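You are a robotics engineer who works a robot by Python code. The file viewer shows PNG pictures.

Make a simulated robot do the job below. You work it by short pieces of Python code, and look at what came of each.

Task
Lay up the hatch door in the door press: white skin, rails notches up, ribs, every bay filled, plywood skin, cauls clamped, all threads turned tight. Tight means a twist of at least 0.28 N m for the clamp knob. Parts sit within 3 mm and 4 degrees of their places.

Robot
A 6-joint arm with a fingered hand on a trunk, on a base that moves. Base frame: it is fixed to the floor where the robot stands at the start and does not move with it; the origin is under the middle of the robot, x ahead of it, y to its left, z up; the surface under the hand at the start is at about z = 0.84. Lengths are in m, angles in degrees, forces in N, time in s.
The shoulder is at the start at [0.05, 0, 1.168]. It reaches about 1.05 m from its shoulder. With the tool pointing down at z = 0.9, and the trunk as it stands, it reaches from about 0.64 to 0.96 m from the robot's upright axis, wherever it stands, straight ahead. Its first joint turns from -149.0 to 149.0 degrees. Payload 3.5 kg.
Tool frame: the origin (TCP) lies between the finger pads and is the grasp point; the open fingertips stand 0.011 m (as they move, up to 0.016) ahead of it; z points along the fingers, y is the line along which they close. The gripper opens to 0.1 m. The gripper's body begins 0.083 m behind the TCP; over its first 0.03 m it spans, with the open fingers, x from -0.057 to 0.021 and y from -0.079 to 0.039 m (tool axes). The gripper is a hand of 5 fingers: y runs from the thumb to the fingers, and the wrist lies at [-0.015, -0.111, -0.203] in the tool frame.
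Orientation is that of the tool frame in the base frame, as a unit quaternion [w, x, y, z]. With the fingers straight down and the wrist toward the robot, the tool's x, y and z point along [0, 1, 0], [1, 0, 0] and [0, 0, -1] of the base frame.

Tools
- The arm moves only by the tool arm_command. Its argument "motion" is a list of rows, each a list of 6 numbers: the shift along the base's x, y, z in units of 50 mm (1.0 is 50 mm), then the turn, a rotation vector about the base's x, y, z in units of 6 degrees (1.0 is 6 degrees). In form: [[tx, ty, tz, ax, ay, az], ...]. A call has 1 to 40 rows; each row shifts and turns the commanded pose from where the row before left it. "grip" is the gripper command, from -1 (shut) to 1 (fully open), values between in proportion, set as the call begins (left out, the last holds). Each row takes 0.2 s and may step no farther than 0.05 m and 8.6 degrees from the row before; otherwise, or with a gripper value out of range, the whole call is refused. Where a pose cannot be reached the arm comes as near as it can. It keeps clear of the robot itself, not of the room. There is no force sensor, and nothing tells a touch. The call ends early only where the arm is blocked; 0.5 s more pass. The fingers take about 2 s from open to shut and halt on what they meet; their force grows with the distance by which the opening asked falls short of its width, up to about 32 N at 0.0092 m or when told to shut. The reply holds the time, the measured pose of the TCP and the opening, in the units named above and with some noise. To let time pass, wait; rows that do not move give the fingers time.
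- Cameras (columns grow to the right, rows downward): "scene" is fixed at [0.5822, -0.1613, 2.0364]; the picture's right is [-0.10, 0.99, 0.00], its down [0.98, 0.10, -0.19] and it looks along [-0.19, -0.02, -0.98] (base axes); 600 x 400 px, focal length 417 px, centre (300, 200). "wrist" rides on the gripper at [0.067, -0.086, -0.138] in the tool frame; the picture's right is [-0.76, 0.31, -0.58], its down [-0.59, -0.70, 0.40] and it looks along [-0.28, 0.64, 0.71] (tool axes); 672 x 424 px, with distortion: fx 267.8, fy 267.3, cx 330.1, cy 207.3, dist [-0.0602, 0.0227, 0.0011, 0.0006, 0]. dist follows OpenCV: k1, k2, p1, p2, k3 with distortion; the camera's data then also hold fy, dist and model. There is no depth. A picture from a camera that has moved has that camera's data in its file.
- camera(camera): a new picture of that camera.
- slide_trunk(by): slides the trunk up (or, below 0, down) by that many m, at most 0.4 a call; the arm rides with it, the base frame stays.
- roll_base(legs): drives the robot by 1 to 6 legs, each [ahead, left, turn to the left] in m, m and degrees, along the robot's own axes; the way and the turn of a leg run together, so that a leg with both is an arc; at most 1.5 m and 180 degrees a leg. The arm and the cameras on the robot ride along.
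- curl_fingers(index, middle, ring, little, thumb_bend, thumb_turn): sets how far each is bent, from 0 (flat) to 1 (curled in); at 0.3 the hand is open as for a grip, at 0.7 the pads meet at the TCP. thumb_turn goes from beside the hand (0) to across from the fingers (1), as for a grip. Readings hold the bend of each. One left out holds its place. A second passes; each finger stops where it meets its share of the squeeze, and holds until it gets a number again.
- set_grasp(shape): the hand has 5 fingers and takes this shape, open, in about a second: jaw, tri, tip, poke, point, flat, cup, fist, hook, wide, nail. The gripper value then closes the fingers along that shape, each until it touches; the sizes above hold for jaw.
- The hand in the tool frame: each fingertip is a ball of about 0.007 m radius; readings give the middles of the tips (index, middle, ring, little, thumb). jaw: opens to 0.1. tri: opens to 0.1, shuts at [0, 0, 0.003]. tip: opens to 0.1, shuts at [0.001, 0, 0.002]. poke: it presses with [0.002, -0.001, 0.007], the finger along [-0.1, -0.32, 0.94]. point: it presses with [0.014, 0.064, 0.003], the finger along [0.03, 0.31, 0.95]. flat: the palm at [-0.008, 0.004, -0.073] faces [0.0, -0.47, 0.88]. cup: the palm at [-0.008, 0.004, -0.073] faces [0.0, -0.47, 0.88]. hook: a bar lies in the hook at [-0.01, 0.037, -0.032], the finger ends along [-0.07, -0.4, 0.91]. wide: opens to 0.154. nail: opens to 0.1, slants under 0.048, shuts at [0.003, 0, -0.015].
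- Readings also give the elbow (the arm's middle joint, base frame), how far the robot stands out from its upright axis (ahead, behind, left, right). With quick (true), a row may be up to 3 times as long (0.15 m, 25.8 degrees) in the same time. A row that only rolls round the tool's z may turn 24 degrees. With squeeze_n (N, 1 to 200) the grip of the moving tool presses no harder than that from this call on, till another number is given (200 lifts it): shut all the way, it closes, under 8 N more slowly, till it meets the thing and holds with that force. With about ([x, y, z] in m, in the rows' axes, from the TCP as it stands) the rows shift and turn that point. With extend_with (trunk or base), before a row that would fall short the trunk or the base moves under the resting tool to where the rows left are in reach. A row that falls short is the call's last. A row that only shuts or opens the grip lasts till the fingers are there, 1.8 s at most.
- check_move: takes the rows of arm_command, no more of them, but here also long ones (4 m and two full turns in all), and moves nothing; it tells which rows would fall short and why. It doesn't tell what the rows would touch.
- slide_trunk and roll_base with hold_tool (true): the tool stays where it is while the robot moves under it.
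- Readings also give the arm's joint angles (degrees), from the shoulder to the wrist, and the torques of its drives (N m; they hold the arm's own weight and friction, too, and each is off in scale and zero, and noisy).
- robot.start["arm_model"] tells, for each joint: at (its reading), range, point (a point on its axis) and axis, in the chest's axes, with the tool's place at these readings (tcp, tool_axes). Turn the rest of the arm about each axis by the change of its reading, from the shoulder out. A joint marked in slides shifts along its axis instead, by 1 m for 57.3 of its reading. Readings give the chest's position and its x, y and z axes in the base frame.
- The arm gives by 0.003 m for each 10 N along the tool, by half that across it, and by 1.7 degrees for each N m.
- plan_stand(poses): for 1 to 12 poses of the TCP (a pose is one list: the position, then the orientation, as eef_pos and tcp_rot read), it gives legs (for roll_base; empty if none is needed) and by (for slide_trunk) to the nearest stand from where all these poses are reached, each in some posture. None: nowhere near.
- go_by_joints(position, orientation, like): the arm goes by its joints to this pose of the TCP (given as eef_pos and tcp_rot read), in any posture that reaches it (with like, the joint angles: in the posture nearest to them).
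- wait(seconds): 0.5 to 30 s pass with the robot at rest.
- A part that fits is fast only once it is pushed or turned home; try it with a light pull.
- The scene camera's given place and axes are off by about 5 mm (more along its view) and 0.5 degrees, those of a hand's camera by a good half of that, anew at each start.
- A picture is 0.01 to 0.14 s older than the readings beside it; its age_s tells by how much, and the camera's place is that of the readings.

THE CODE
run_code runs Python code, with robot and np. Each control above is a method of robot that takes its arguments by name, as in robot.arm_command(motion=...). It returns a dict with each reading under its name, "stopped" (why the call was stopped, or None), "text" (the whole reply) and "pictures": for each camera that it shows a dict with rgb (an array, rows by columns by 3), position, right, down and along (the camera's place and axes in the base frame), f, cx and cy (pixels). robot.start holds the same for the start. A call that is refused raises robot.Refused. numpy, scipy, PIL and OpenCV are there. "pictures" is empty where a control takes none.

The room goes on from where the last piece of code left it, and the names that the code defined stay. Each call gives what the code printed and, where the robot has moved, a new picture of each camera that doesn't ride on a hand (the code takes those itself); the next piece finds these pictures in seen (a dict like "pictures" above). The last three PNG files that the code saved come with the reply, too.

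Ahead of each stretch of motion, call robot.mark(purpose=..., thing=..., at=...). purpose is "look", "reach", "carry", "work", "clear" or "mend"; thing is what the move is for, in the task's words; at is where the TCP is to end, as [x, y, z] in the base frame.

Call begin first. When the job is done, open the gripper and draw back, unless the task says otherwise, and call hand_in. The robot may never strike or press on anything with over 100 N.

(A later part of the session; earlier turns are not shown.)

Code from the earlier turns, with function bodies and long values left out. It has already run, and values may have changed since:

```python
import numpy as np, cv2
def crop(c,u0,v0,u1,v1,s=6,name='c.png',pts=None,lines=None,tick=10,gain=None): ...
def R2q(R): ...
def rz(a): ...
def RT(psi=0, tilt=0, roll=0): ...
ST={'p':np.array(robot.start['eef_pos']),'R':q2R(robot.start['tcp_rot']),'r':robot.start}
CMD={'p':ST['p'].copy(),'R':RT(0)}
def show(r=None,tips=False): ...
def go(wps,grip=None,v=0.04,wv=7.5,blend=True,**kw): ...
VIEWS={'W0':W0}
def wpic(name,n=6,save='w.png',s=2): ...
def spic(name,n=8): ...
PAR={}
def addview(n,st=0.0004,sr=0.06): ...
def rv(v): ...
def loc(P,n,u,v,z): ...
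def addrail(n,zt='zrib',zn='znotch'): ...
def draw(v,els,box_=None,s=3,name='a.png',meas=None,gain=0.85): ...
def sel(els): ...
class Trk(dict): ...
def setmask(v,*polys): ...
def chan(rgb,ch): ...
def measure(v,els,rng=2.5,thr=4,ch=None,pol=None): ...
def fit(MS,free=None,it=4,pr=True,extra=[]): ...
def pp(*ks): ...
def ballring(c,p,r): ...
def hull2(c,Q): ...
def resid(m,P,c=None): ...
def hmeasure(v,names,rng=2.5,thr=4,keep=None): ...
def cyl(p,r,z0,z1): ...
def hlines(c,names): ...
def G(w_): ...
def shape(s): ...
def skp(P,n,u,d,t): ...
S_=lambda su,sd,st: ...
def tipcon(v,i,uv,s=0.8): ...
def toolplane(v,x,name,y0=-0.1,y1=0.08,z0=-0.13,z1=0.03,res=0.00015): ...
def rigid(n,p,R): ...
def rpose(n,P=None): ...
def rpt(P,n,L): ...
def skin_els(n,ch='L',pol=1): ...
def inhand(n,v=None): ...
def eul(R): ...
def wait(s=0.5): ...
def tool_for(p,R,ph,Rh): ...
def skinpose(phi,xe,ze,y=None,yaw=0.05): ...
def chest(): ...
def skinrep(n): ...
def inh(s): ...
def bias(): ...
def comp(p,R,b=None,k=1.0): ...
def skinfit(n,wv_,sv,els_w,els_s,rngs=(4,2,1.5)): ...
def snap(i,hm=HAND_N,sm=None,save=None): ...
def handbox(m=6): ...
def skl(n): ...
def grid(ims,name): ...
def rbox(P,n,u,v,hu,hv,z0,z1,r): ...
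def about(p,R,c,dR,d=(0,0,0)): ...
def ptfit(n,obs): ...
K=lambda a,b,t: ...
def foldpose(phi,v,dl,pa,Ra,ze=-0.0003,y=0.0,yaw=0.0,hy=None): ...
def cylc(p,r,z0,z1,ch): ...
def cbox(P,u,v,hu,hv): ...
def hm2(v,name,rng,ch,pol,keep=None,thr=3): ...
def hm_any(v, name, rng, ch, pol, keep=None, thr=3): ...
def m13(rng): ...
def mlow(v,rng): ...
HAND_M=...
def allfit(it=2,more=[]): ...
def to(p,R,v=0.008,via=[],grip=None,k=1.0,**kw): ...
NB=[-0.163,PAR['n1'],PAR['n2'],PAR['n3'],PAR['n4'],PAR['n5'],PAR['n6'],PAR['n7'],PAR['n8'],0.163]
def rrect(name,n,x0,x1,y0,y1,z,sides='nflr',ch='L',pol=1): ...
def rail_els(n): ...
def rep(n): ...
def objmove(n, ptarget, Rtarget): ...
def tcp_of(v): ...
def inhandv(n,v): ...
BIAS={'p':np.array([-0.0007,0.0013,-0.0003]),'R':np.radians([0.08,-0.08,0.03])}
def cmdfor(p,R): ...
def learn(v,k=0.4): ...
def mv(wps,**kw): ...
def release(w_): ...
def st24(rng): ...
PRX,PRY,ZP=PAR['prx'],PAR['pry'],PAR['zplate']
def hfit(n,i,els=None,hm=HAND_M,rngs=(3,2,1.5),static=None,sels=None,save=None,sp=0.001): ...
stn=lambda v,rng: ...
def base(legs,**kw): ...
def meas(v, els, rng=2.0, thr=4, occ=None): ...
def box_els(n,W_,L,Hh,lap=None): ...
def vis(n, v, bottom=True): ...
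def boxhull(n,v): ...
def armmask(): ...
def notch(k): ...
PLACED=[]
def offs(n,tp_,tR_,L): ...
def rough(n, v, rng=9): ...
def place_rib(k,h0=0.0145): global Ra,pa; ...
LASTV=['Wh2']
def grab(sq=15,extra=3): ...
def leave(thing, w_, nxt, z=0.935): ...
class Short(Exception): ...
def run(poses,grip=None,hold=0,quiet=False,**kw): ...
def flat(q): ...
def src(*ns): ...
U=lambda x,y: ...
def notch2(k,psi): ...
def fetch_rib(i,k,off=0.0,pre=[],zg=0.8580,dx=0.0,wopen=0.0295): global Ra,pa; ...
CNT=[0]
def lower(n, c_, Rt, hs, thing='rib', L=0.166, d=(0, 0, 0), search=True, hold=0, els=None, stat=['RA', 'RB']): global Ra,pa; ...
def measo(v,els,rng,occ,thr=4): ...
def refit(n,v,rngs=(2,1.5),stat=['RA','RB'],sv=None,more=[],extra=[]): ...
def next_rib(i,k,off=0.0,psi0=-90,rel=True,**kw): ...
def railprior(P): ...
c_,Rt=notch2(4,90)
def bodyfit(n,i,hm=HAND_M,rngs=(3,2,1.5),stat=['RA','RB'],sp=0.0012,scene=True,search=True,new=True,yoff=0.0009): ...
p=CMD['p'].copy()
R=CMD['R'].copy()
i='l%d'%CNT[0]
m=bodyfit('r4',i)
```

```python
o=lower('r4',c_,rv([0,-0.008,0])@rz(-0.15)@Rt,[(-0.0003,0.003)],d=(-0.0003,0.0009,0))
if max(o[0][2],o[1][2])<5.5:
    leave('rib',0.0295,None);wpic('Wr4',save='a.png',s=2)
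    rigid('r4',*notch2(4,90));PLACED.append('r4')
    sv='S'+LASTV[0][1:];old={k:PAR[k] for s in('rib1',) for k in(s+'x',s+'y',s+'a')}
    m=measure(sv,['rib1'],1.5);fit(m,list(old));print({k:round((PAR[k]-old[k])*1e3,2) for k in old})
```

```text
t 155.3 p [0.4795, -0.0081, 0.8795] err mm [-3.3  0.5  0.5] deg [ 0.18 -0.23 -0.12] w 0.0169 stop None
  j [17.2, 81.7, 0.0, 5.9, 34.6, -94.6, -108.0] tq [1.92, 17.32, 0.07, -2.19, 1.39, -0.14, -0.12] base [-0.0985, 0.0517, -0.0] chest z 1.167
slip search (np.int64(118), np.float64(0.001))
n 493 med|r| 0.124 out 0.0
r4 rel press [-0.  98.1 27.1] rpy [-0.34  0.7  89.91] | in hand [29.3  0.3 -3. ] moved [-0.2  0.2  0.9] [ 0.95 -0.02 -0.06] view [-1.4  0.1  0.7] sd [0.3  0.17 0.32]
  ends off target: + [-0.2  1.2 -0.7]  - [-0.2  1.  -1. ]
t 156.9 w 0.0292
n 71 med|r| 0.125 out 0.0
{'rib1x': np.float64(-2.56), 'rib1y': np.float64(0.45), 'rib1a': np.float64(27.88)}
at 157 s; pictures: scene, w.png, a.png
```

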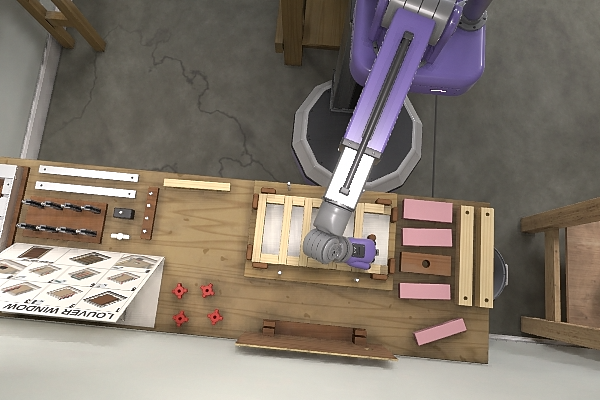

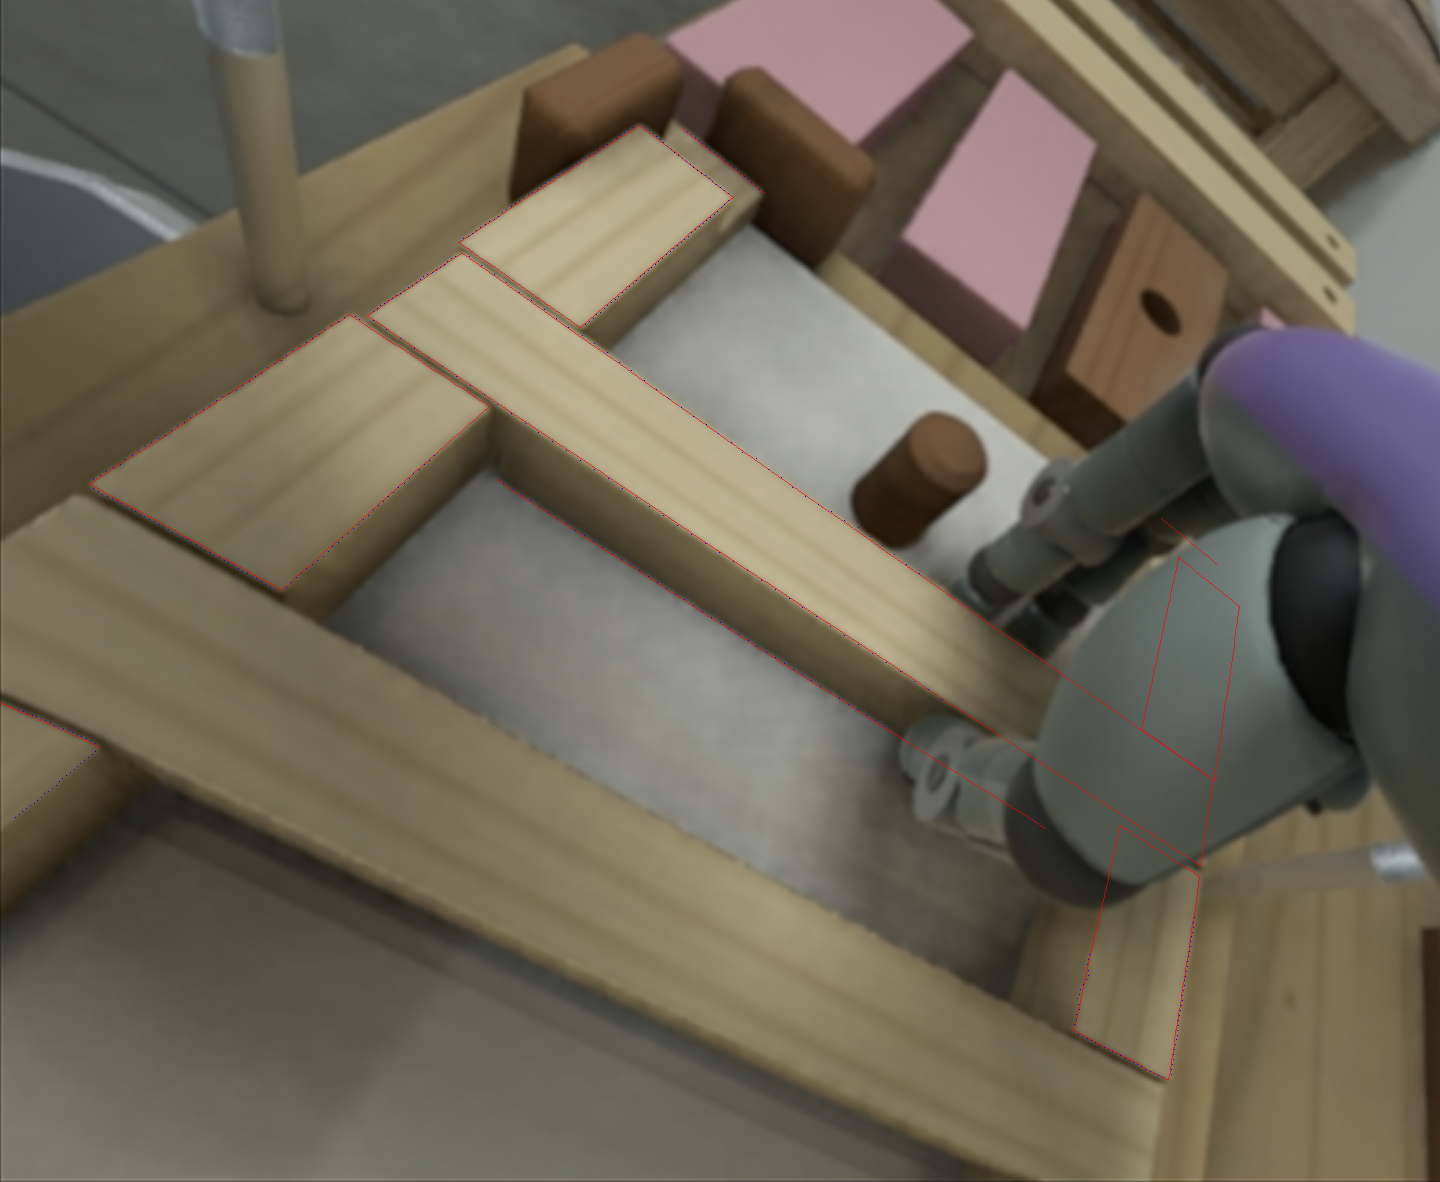

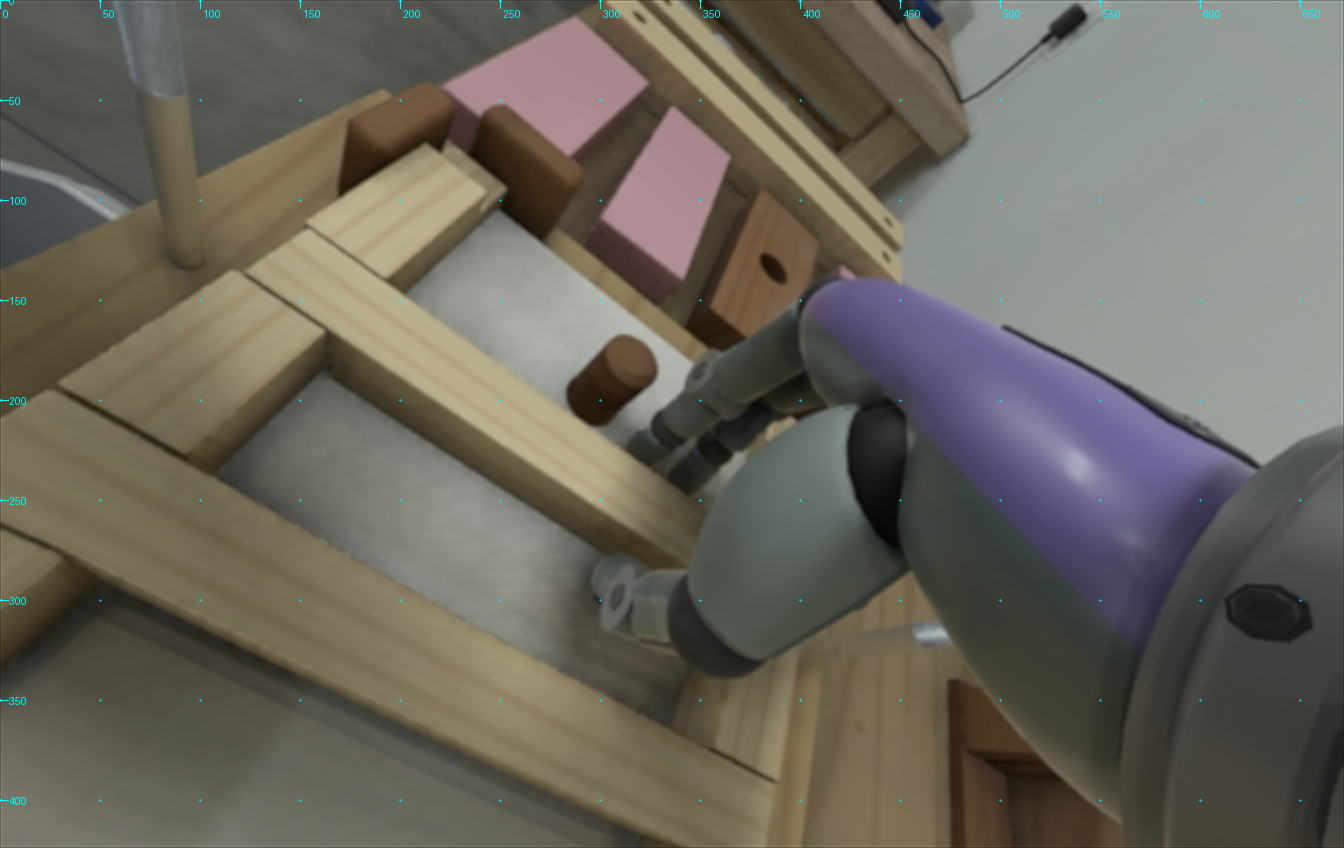

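```python
spic('Sr4');setmask('Sr4',*armmask())
for rng in(2,1.5): m=measure('Sr4',['rib1'],rng);fit(m,list(old))
print({k:round((PAR[k]-old[k])*1e3,2) for k in old},np.degrees(PAR['rib1a']))
bodyfit.__defaults__=bodyfit.__defaults__[:-1]+(0.0003,)
next_rib(1,5,off=-0.024,psi0=90,rel=False)
```

```text
n 86 med|r| 0.131 out 0.0
n 86 med|r| 0.147 out 0.0
{'rib1x': np.float64(-2.63), 'rib1y': np.float64(0.18), 'rib1a': np.float64(29.56)} 1.2849276385533765
t 161.6 p [0.3434, -0.5017, 0.8581] err mm [-2.9 -0.4  1. ] deg [-0.28  0.44 -0.3 ] w 0.0288 stop None
  j [63.4, 80.5, 0.0, 9.5, 35.9, -67.1, -75.2] tq [2.29, 20.42, 0.08, -3.16, 1.09, 0.17, -0.04] base [-0.0985, 0.0517, -0.0] chest z 1.1675
grab t 164.0 w 0.0155 tips [[0.008, 0.0134, 0.0038], [-0.009, 0.0138, 0.0043], [0.0001, -0.018, 0.0032]] bend [0.64, 0.64, 1.0, 1.0, 0.62, 1.0]
in hand [25.7 -1.  -5.1] [0.06 0.45 0.97] expected [24.  -1.7 -4.6]
t 169.0 p [0.4794, 0.0689, 0.9164] err mm [1.4 1.3 0.5] deg [-0.18 -0.27  0.07] w 0.0154 stop None
  j [10.0, 85.0, 0.0, 4.0, 36.7, -91.3, -100.9] tq [2.62, 16.95, -0.02, -1.8, 1.31, -0.39, -0.09] base [-0.0985, 0.0517, -0.0] chest z 1.1674
slip search (np.int64(100), np.float64(0.004))
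n 376 med|r| 0.128 out 0.048
r5 rel press [  0.3 173.1  64.5] rpy [-4.02 -0.66 89.53] | in hand [26.7 -1.5 -4.9] moved [ 1.  -0.5  0.3] [-0.94 -3.76  0.83] view [-0.8 -0.1  0.6] sd [0.33 0.21 0.38]
  ends off target: + [ 0.4 -1.1 -5.8]  - [-0.  -2.8  5.8]
err [ 0.  -0.2  1.1] bias [-1.2  0.5  0.9] [-0.03  0.05 -0.06]
at 169 s; pictures: scene, w.png
```

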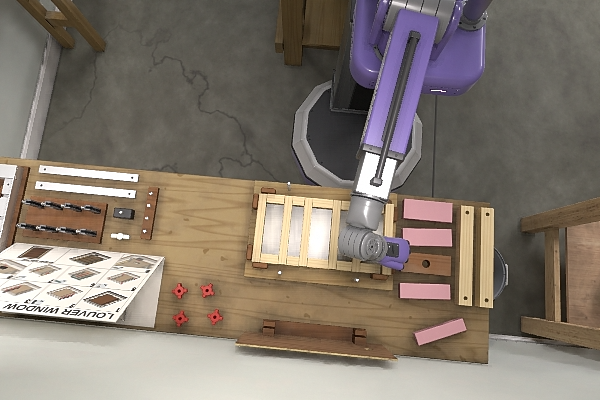

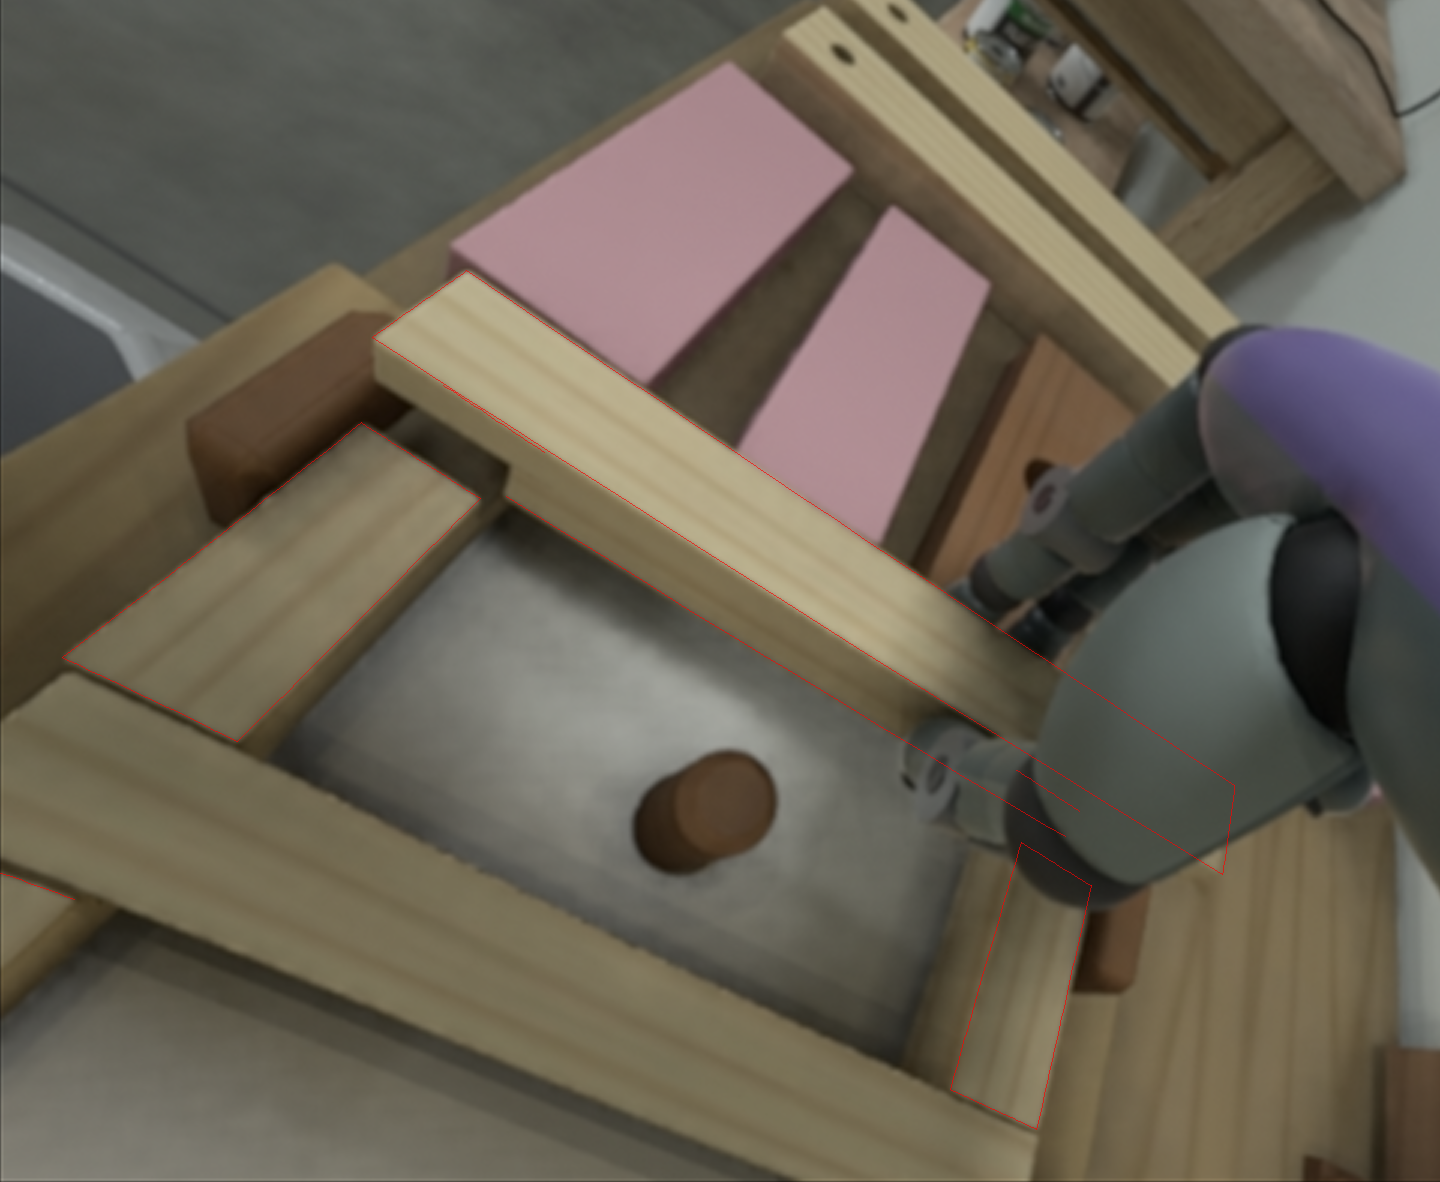

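```python
c_,Rt=notch2(5,90)
print(c_,[rpt(PAR,q,(0,NB[9],0))[1] for q in('RA','RB')],PRY+PAR['gSu'])
o=lower('r5',c_,Rt,[(0.0345,0.004),(0.022,0.005),(0.0150,0.004)],d=(0,0.0002,0),hold=1)
v=LASTV[0];draw(v,['r5.t','RA'],(370,250,450,370),6,'a.png')
```

```text
[0.45053501 0.06776069 0.88537191] [np.float64(0.056049434256759775), np.float64(0.055694398388234395)] 0.07964946269797513
t 170.7 p [0.4759, 0.0693, 0.8919] err mm [-1.4 -0.7 -0.6] deg [-0.18 -0.4   0.23] w 0.0154 stop None
  j [9.5, 82.6, 0.0, 4.9, 35.6, -92.3, -99.9] tq [2.43, 17.03, -0.03, -2.72, 1.25, -0.34, -0.07] base [-0.0985, 0.0517, -0.0] chest z 1.1674
slip search (np.int64(122), np.float64(0.001))
n 350 med|r| 0.127 out 0.023
r5 rel press [ -1.1 174.2  42.1] rpy [ 5.000e-02 -2.400e-01  9.008e+01] | in hand [26.5 -1.6 -5.1] moved [-0.2 -0.1 -0.2] [-0.12 -0.03 -0.09] view [-1.2 -1.   1. ] sd [0.33 0.19 0.36]
  ends off target: + [-1.2 -0.9 14.2]  - [-1.2 -0.8 14. ]
at 171 s; pictures: scene, w.png, a.png
```

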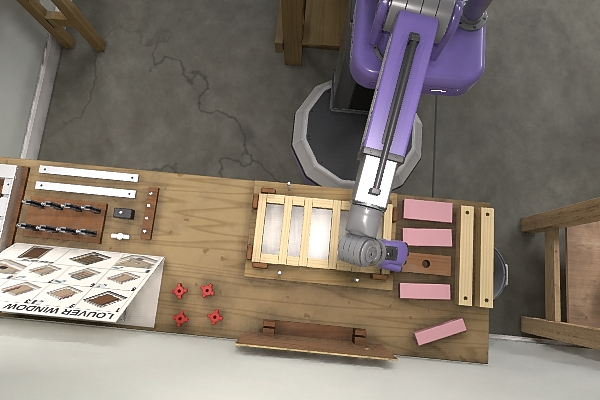

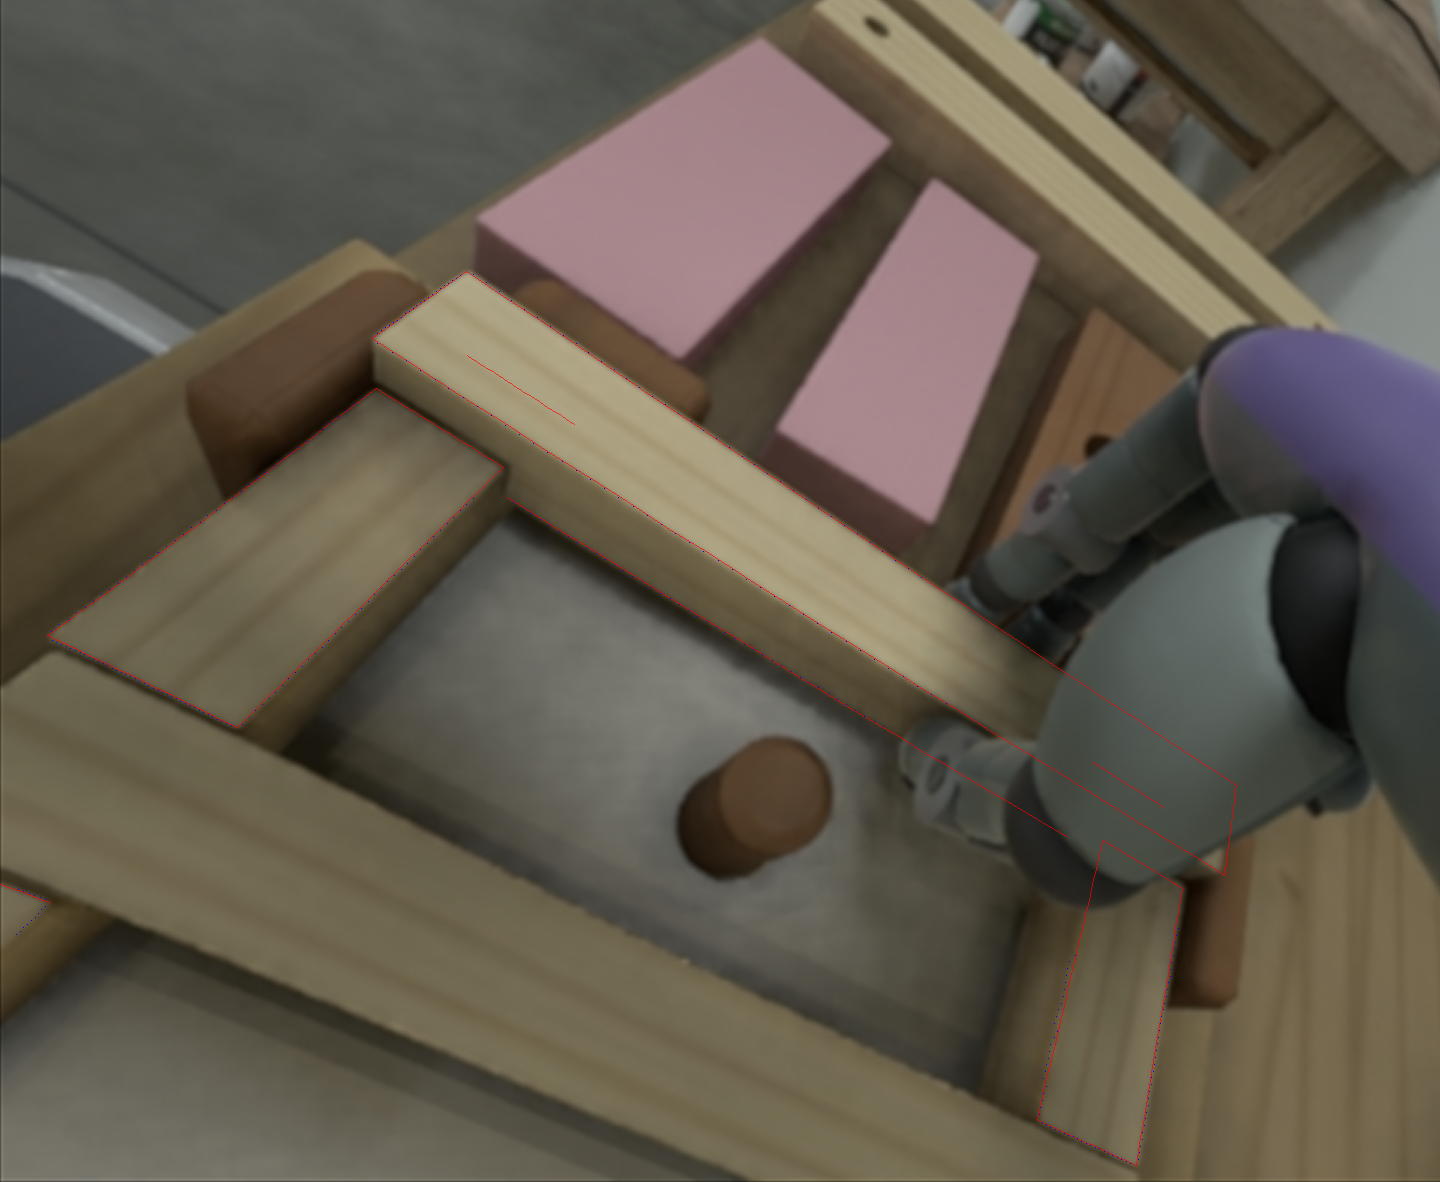

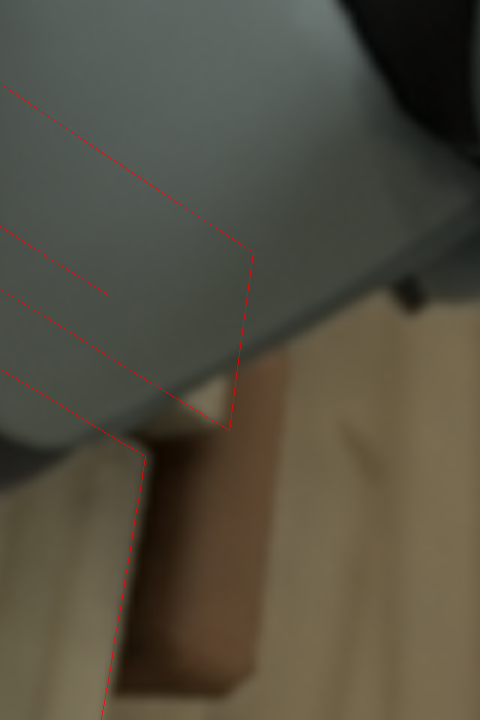

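```python
o=lower('r5',c_,Rt,[(0.0142,0.001),(0.0140,0.001),(0.0085,0.0025)],d=(0,0.0007,0))
```

```text
t 172.2 p [0.4776, 0.0732, 0.8869] err mm [-0.9  1.7  0. ] deg [ 0.05 -0.35  0.02] w 0.0145 stop None
  j [9.3, 82.1, 0.0, 5.0, 35.6, -91.8, -100.0] tq [1.87, 17.44, -0.04, -2.28, 1.53, -0.25, -0.04] base [-0.0985, 0.0517, -0.0] chest z 1.1674
slip search (np.int64(122), np.float64(0.001))
n 334 med|r| 0.087 out 0.03
r5 rel press [ -0.7 176.   36. ] rpy [-1.15 -1.22 89.4 ] | in hand [27.1 -1.5 -4.2] moved [0.6 0.1 0.9] [-0.99 -0.97  0.58] view [-0.4 -0.8  0.1] sd [0.35 0.19 0.37]
  ends off target: + [-0.7  1.9  6.4]  - [-0.8 -0.1  9.7]
at 172 s; pictures: scene, w.png
```

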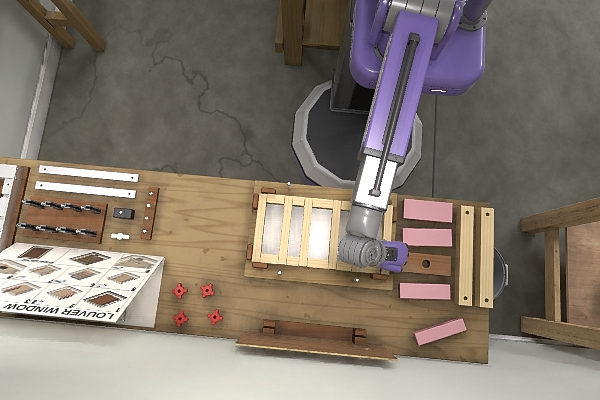

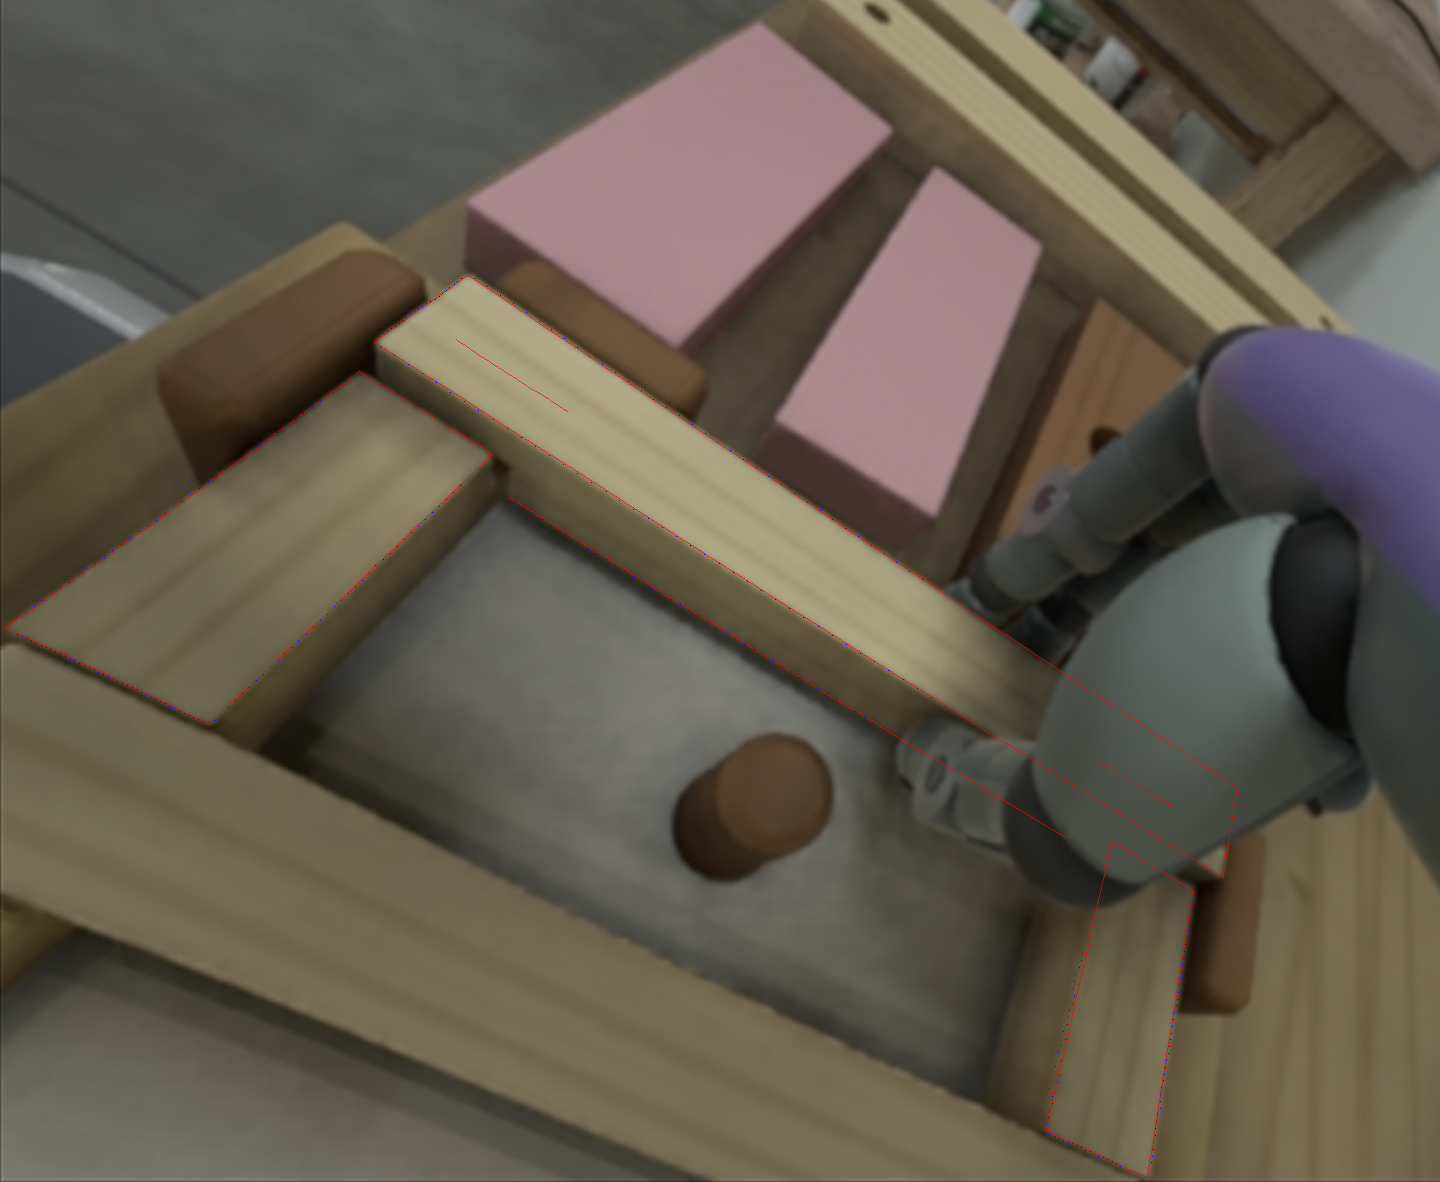

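```python
o=lower('r5',c_,rv([0,-0.008,0])@rz(-0.3)@Rt,[(0.001,0.003)],d=(-0.0002,0.0006,0))
print(ST['r']['fingertips'])
```

```text
t 173.1 p [0.4785, 0.0716, 0.8789] err mm [-0.5  0.4 -0.5] deg [-0.12 -0.24 -0.42] w 0.0141 stop None
  j [8.7, 81.7, 0.0, 5.2, 34.1, -91.5, -99.3] tq [2.3, 17.45, -0.11, -1.67, 1.12, 0.01, -0.09] base [-0.0985, 0.0517, -0.0] chest z 1.1674
slip search (np.int64(123), np.float64(0.003))
n 331 med|r| 0.082 out 0.054
r5 rel press [  0.2 175.4  29. ] rpy [-0.61  0.51 89.94] | in hand [26.6 -2.2 -3.7] moved [-0.6 -0.7  0.5] [ 0.27 -0.37 -0.51] view [-0.6 -0.4  0.1] sd [0.35 0.18 0.36]
  ends off target: + [0.1 0.  0.7]  - [0.1 0.6 1.2]
[[0.0079, 0.0133, 0.0026], [-0.0085, 0.0139, 0.0029], [-0.0224, -0.0206, -0.055], [-0.0322, -0.0169, -0.0636], [0.0001, -0.018, 0.0032]]
at 173 s; pictures: scene, w.png
```

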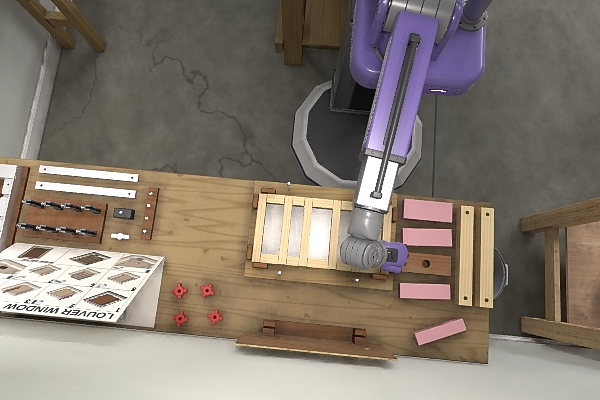

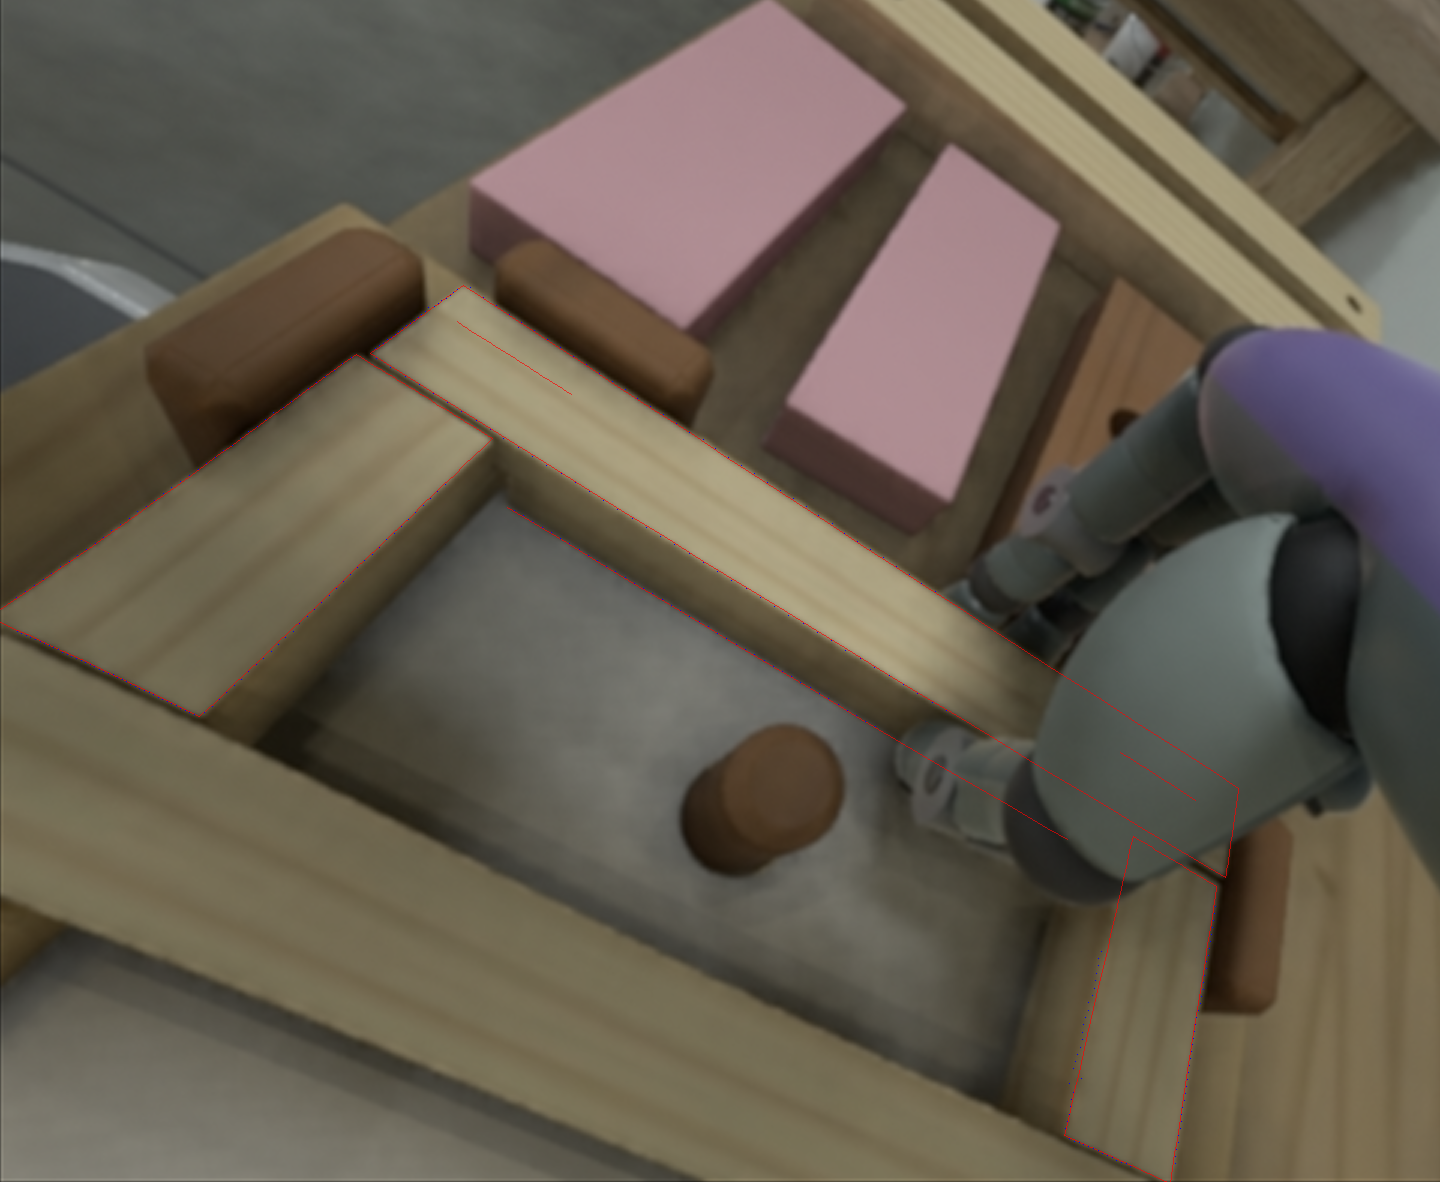

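```python
leave('rib',0.0295,None);wpic('Wr5',save='a.png',s=2);addview('Wr5',0.0012,0.1)
rigid('r5',*notch2(5,90));PLACED.append('r5')
def P7(p,R): return [float(x) for x in np.r_[p,R2q(R)]]
print({k:round(PAR[k],4) for k in PAR if k[:2] in('f1','f2','f3','f4','lo','zf','Lf','ca')})
bays=[-0.2464,-0.1823,-0.1143,-0.0424,0.0286]
poses=[P7([x,y,0.86],RT(a)) for x,y,a in((0.355,0.185,0),(0.431,0.185,4),(0.505,0.185,0),(0.682,0.231,22))]+[P7([0.355,0.185,0.97],RT(0))]+[P7([0.45,y,0.9],RT(90)) for y in bays]
print(robot.plan_stand(poses=poses)['text'])
print(robot.start['arm_model']);print(ST['r']['text'])
```

```text
t 174.7 w 0.0297
{'f1x': np.float64(0.3553), 'f1y': np.float64(0.1851), 'f1a': np.float64(0.0019), 'f1W': np.float64(0.056), 'f2x': np.float64(0.4313), 'f2y': np.float64(0.186), 'f2a': np.float64(0.0727), 'f2W': np.float64(0.0477), 'lockx': np.float64(0.5052), 'locky': np.float64(0.1852), 'locka': np.float64(-0.0004), 'lockW': np.float64(0.0538), 'f3x': np.float64(0.5798), 'f3y': np.float64(0.1859), 'f3a': np.float64(0.0679), 'f3W': np.float64(0.0397), 'f4x': np.float64(0.6825), 'f4y': np.float64(0.232), 'f4a': np.float64(0.3894), 'f4W': np.float64(0.0318), 'zf': np.float64(0.8623), 'caul1x': np.float64(0.4703), 'caul1y': np.float64(0.2924), 'caul1a': np.float64(1.5714), 'caul2x': np.float64(0.4701), 'caul2y': np.float64(0.3492), 'caul2a': np.float64(1.5715), 'caulL': np.float64(0.2731), 'caulW': np.float64(0.0352), 'caulH': np.float64(0.1181), 'caulR': np.float64(0.0052), 'lockR': np.float64(0.0111)}
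legs: [[0.0, -0.3, 0.0]]
by: 0.0
{'at': [71.73, 103.89, 0.0, 13.41, 34.85, -90.5, -67.2], 'range': [[-147.0, 147.0], [38.0, 138.0], [0.0, 0.0], [0.0, 19.0], [-164.0, 164.0], [-115.0, 115.0], [-172.0, 172.0]], 'point': [[0.05, 0.0009, -0.1297], [0.05, 0.0011, 0.0003], [0.1596, -0.3307, 0.0871], [0.2369, -0.5649, 0.1483], [0.2369, -0.5649, 0.1483], [0.2673, -0.6571, 0.1724], [0.3064, -0.6571, 0.1205]], 'axis': [[0.0, -0.0009, -1.0], [-0.9496, -0.3135, 0.0003], [0.0, 0.0, 0.0], [0.3043, -0.9216, 0.241], [0.3043, -0.9216, 0.241], [-0.7362, -0.3881, -0.5544], [0.6018, -0.0007, -0.7987]], 'slides': [False, False, False, True, False, False, False], 'tcp': [0.3785, -0.6422, -0.0306], 'tool_axes': [[0.0, 1.0, -0.0009], [1.0, 0.0, -0.0001], [-0.0001, -0.0009, -1.0]]}
time_s: 174.7
eef_pos: [0.4788, 0.0714, 0.8789]
tcp_rot: [-0.038, 0.003, 0.999, -0.016]
gripper_width: 0.0297
shape: tri
bend: [0.58, 0.59, 0.94, 0.97, 0.58, 1.0]
fingertips: [[0.0078, 0.0218, 0.004], [-0.0098, 0.0209, 0.0047], [-0.0237, -0.0175, -0.0423], [-0.0333, -0.0175, -0.0507], [0.0001, -0.023, 0.0024]]
joint angles: [8.7, 81.7, 0.0, 5.2, 34.2, -91.6, -99.3]
joint torques: [2.41, 16.9, 0.02, -2.93, 1.18, -0.4, -0.02]
elbow: [0.4105, -0.0215, 1.097]
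joints allow a turn about the tool's z of: [40.0, -50.0]
trunk travel left (down, up): [-0.663, 0.047]
robot x, y, heading: [-0.0985, 0.0517, -0.0]
stands out: [0.655, 0.332, 0.31, 0.31]
chest position: [-0.0988, 0.0528, 1.1674]
chest axes: [[1.0, -0.0018, -0.0007], [0.0018, 1.0, -0.0005], [0.0007, 0.0005, 1.0]]
at 175 s; pictures: scene, a.png
```

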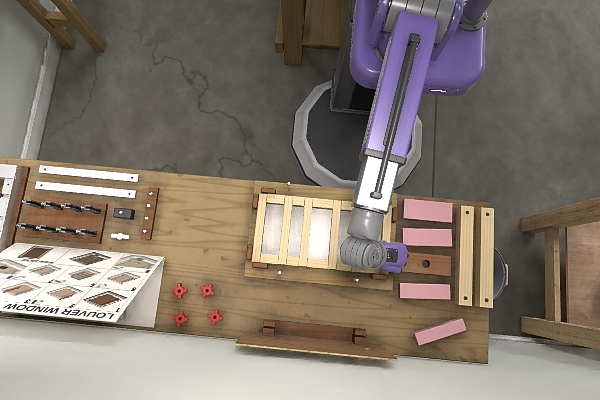

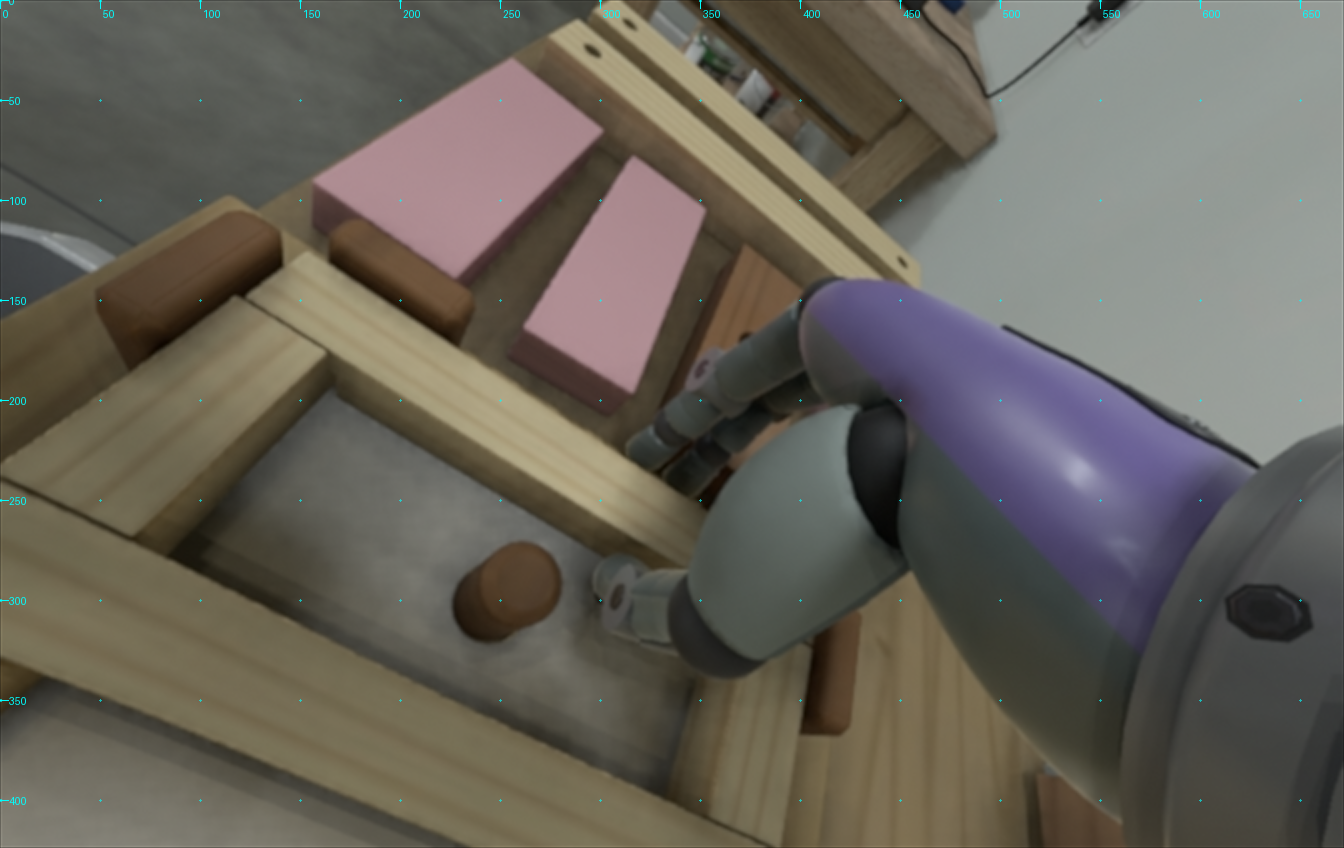

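```python
print([k for k in PAR if k.startswith('fL') or k.startswith('Lf') or k=='fl'],[k for k in PAR if len(k)<=5][:80])
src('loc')
s='f3';a=np.degrees(PAR[s+'a']);g=loc(PAR,s,0,0,0.8623);Rg=RT(a)
p,R=CMD['p']+BIAS['p'],rv(BIAS['R'])@CMD['R']
robot.mark(purpose='reach',thing='foam filler',at=[float(x) for x in g])
mv([(p+[0,0,0.022],R,0.015),(p+[0.01,0.02,0.055],RT(80),0.035),(g+[-0.005,-0.005,0.05],Rg,0.04),(g+[0,0,0.018],Rg,0.02)],grip=G(PAR[s+'W']+0.008),wv=8.3);show(tips=True)
wpic('Wa3',save=None);addview('Wa3',0.001,0.1);setmask('Wa3',HAND_M)
draw('Wa3',['f3','lock','f4','caul1'],(0,0,672,424),2,'w.png')
```

```text
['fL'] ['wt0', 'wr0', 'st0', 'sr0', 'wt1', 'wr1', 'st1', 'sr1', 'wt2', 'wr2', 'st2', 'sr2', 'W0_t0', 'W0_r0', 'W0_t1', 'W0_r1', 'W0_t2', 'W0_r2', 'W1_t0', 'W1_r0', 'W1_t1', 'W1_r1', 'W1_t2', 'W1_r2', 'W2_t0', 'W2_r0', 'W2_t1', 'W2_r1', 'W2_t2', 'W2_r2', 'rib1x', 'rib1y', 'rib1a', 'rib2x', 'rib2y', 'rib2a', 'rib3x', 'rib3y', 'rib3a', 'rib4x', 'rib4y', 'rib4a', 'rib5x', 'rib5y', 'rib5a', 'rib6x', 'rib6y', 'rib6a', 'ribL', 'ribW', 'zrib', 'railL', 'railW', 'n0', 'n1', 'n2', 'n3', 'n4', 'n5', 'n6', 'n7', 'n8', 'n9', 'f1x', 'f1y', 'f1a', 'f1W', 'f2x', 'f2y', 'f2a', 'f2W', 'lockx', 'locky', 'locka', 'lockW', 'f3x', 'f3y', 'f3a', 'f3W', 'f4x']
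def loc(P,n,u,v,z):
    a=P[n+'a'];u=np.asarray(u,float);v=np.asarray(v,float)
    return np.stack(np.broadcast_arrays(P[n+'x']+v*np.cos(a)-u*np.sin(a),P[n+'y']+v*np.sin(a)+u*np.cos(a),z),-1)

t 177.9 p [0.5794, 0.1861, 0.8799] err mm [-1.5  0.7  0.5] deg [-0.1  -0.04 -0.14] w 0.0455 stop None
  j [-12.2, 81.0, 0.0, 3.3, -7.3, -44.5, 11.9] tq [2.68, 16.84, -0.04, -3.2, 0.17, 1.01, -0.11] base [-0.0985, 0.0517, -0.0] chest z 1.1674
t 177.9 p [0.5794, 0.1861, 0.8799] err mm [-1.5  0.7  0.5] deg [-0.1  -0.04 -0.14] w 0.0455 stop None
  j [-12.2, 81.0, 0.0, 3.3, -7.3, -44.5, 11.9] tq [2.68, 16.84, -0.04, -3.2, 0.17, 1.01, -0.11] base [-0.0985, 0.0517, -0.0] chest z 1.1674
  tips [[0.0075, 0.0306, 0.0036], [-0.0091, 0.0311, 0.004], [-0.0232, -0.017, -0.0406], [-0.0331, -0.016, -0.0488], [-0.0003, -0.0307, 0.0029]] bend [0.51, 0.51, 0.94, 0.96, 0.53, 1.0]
at 178 s; pictures: scene, w.png
```

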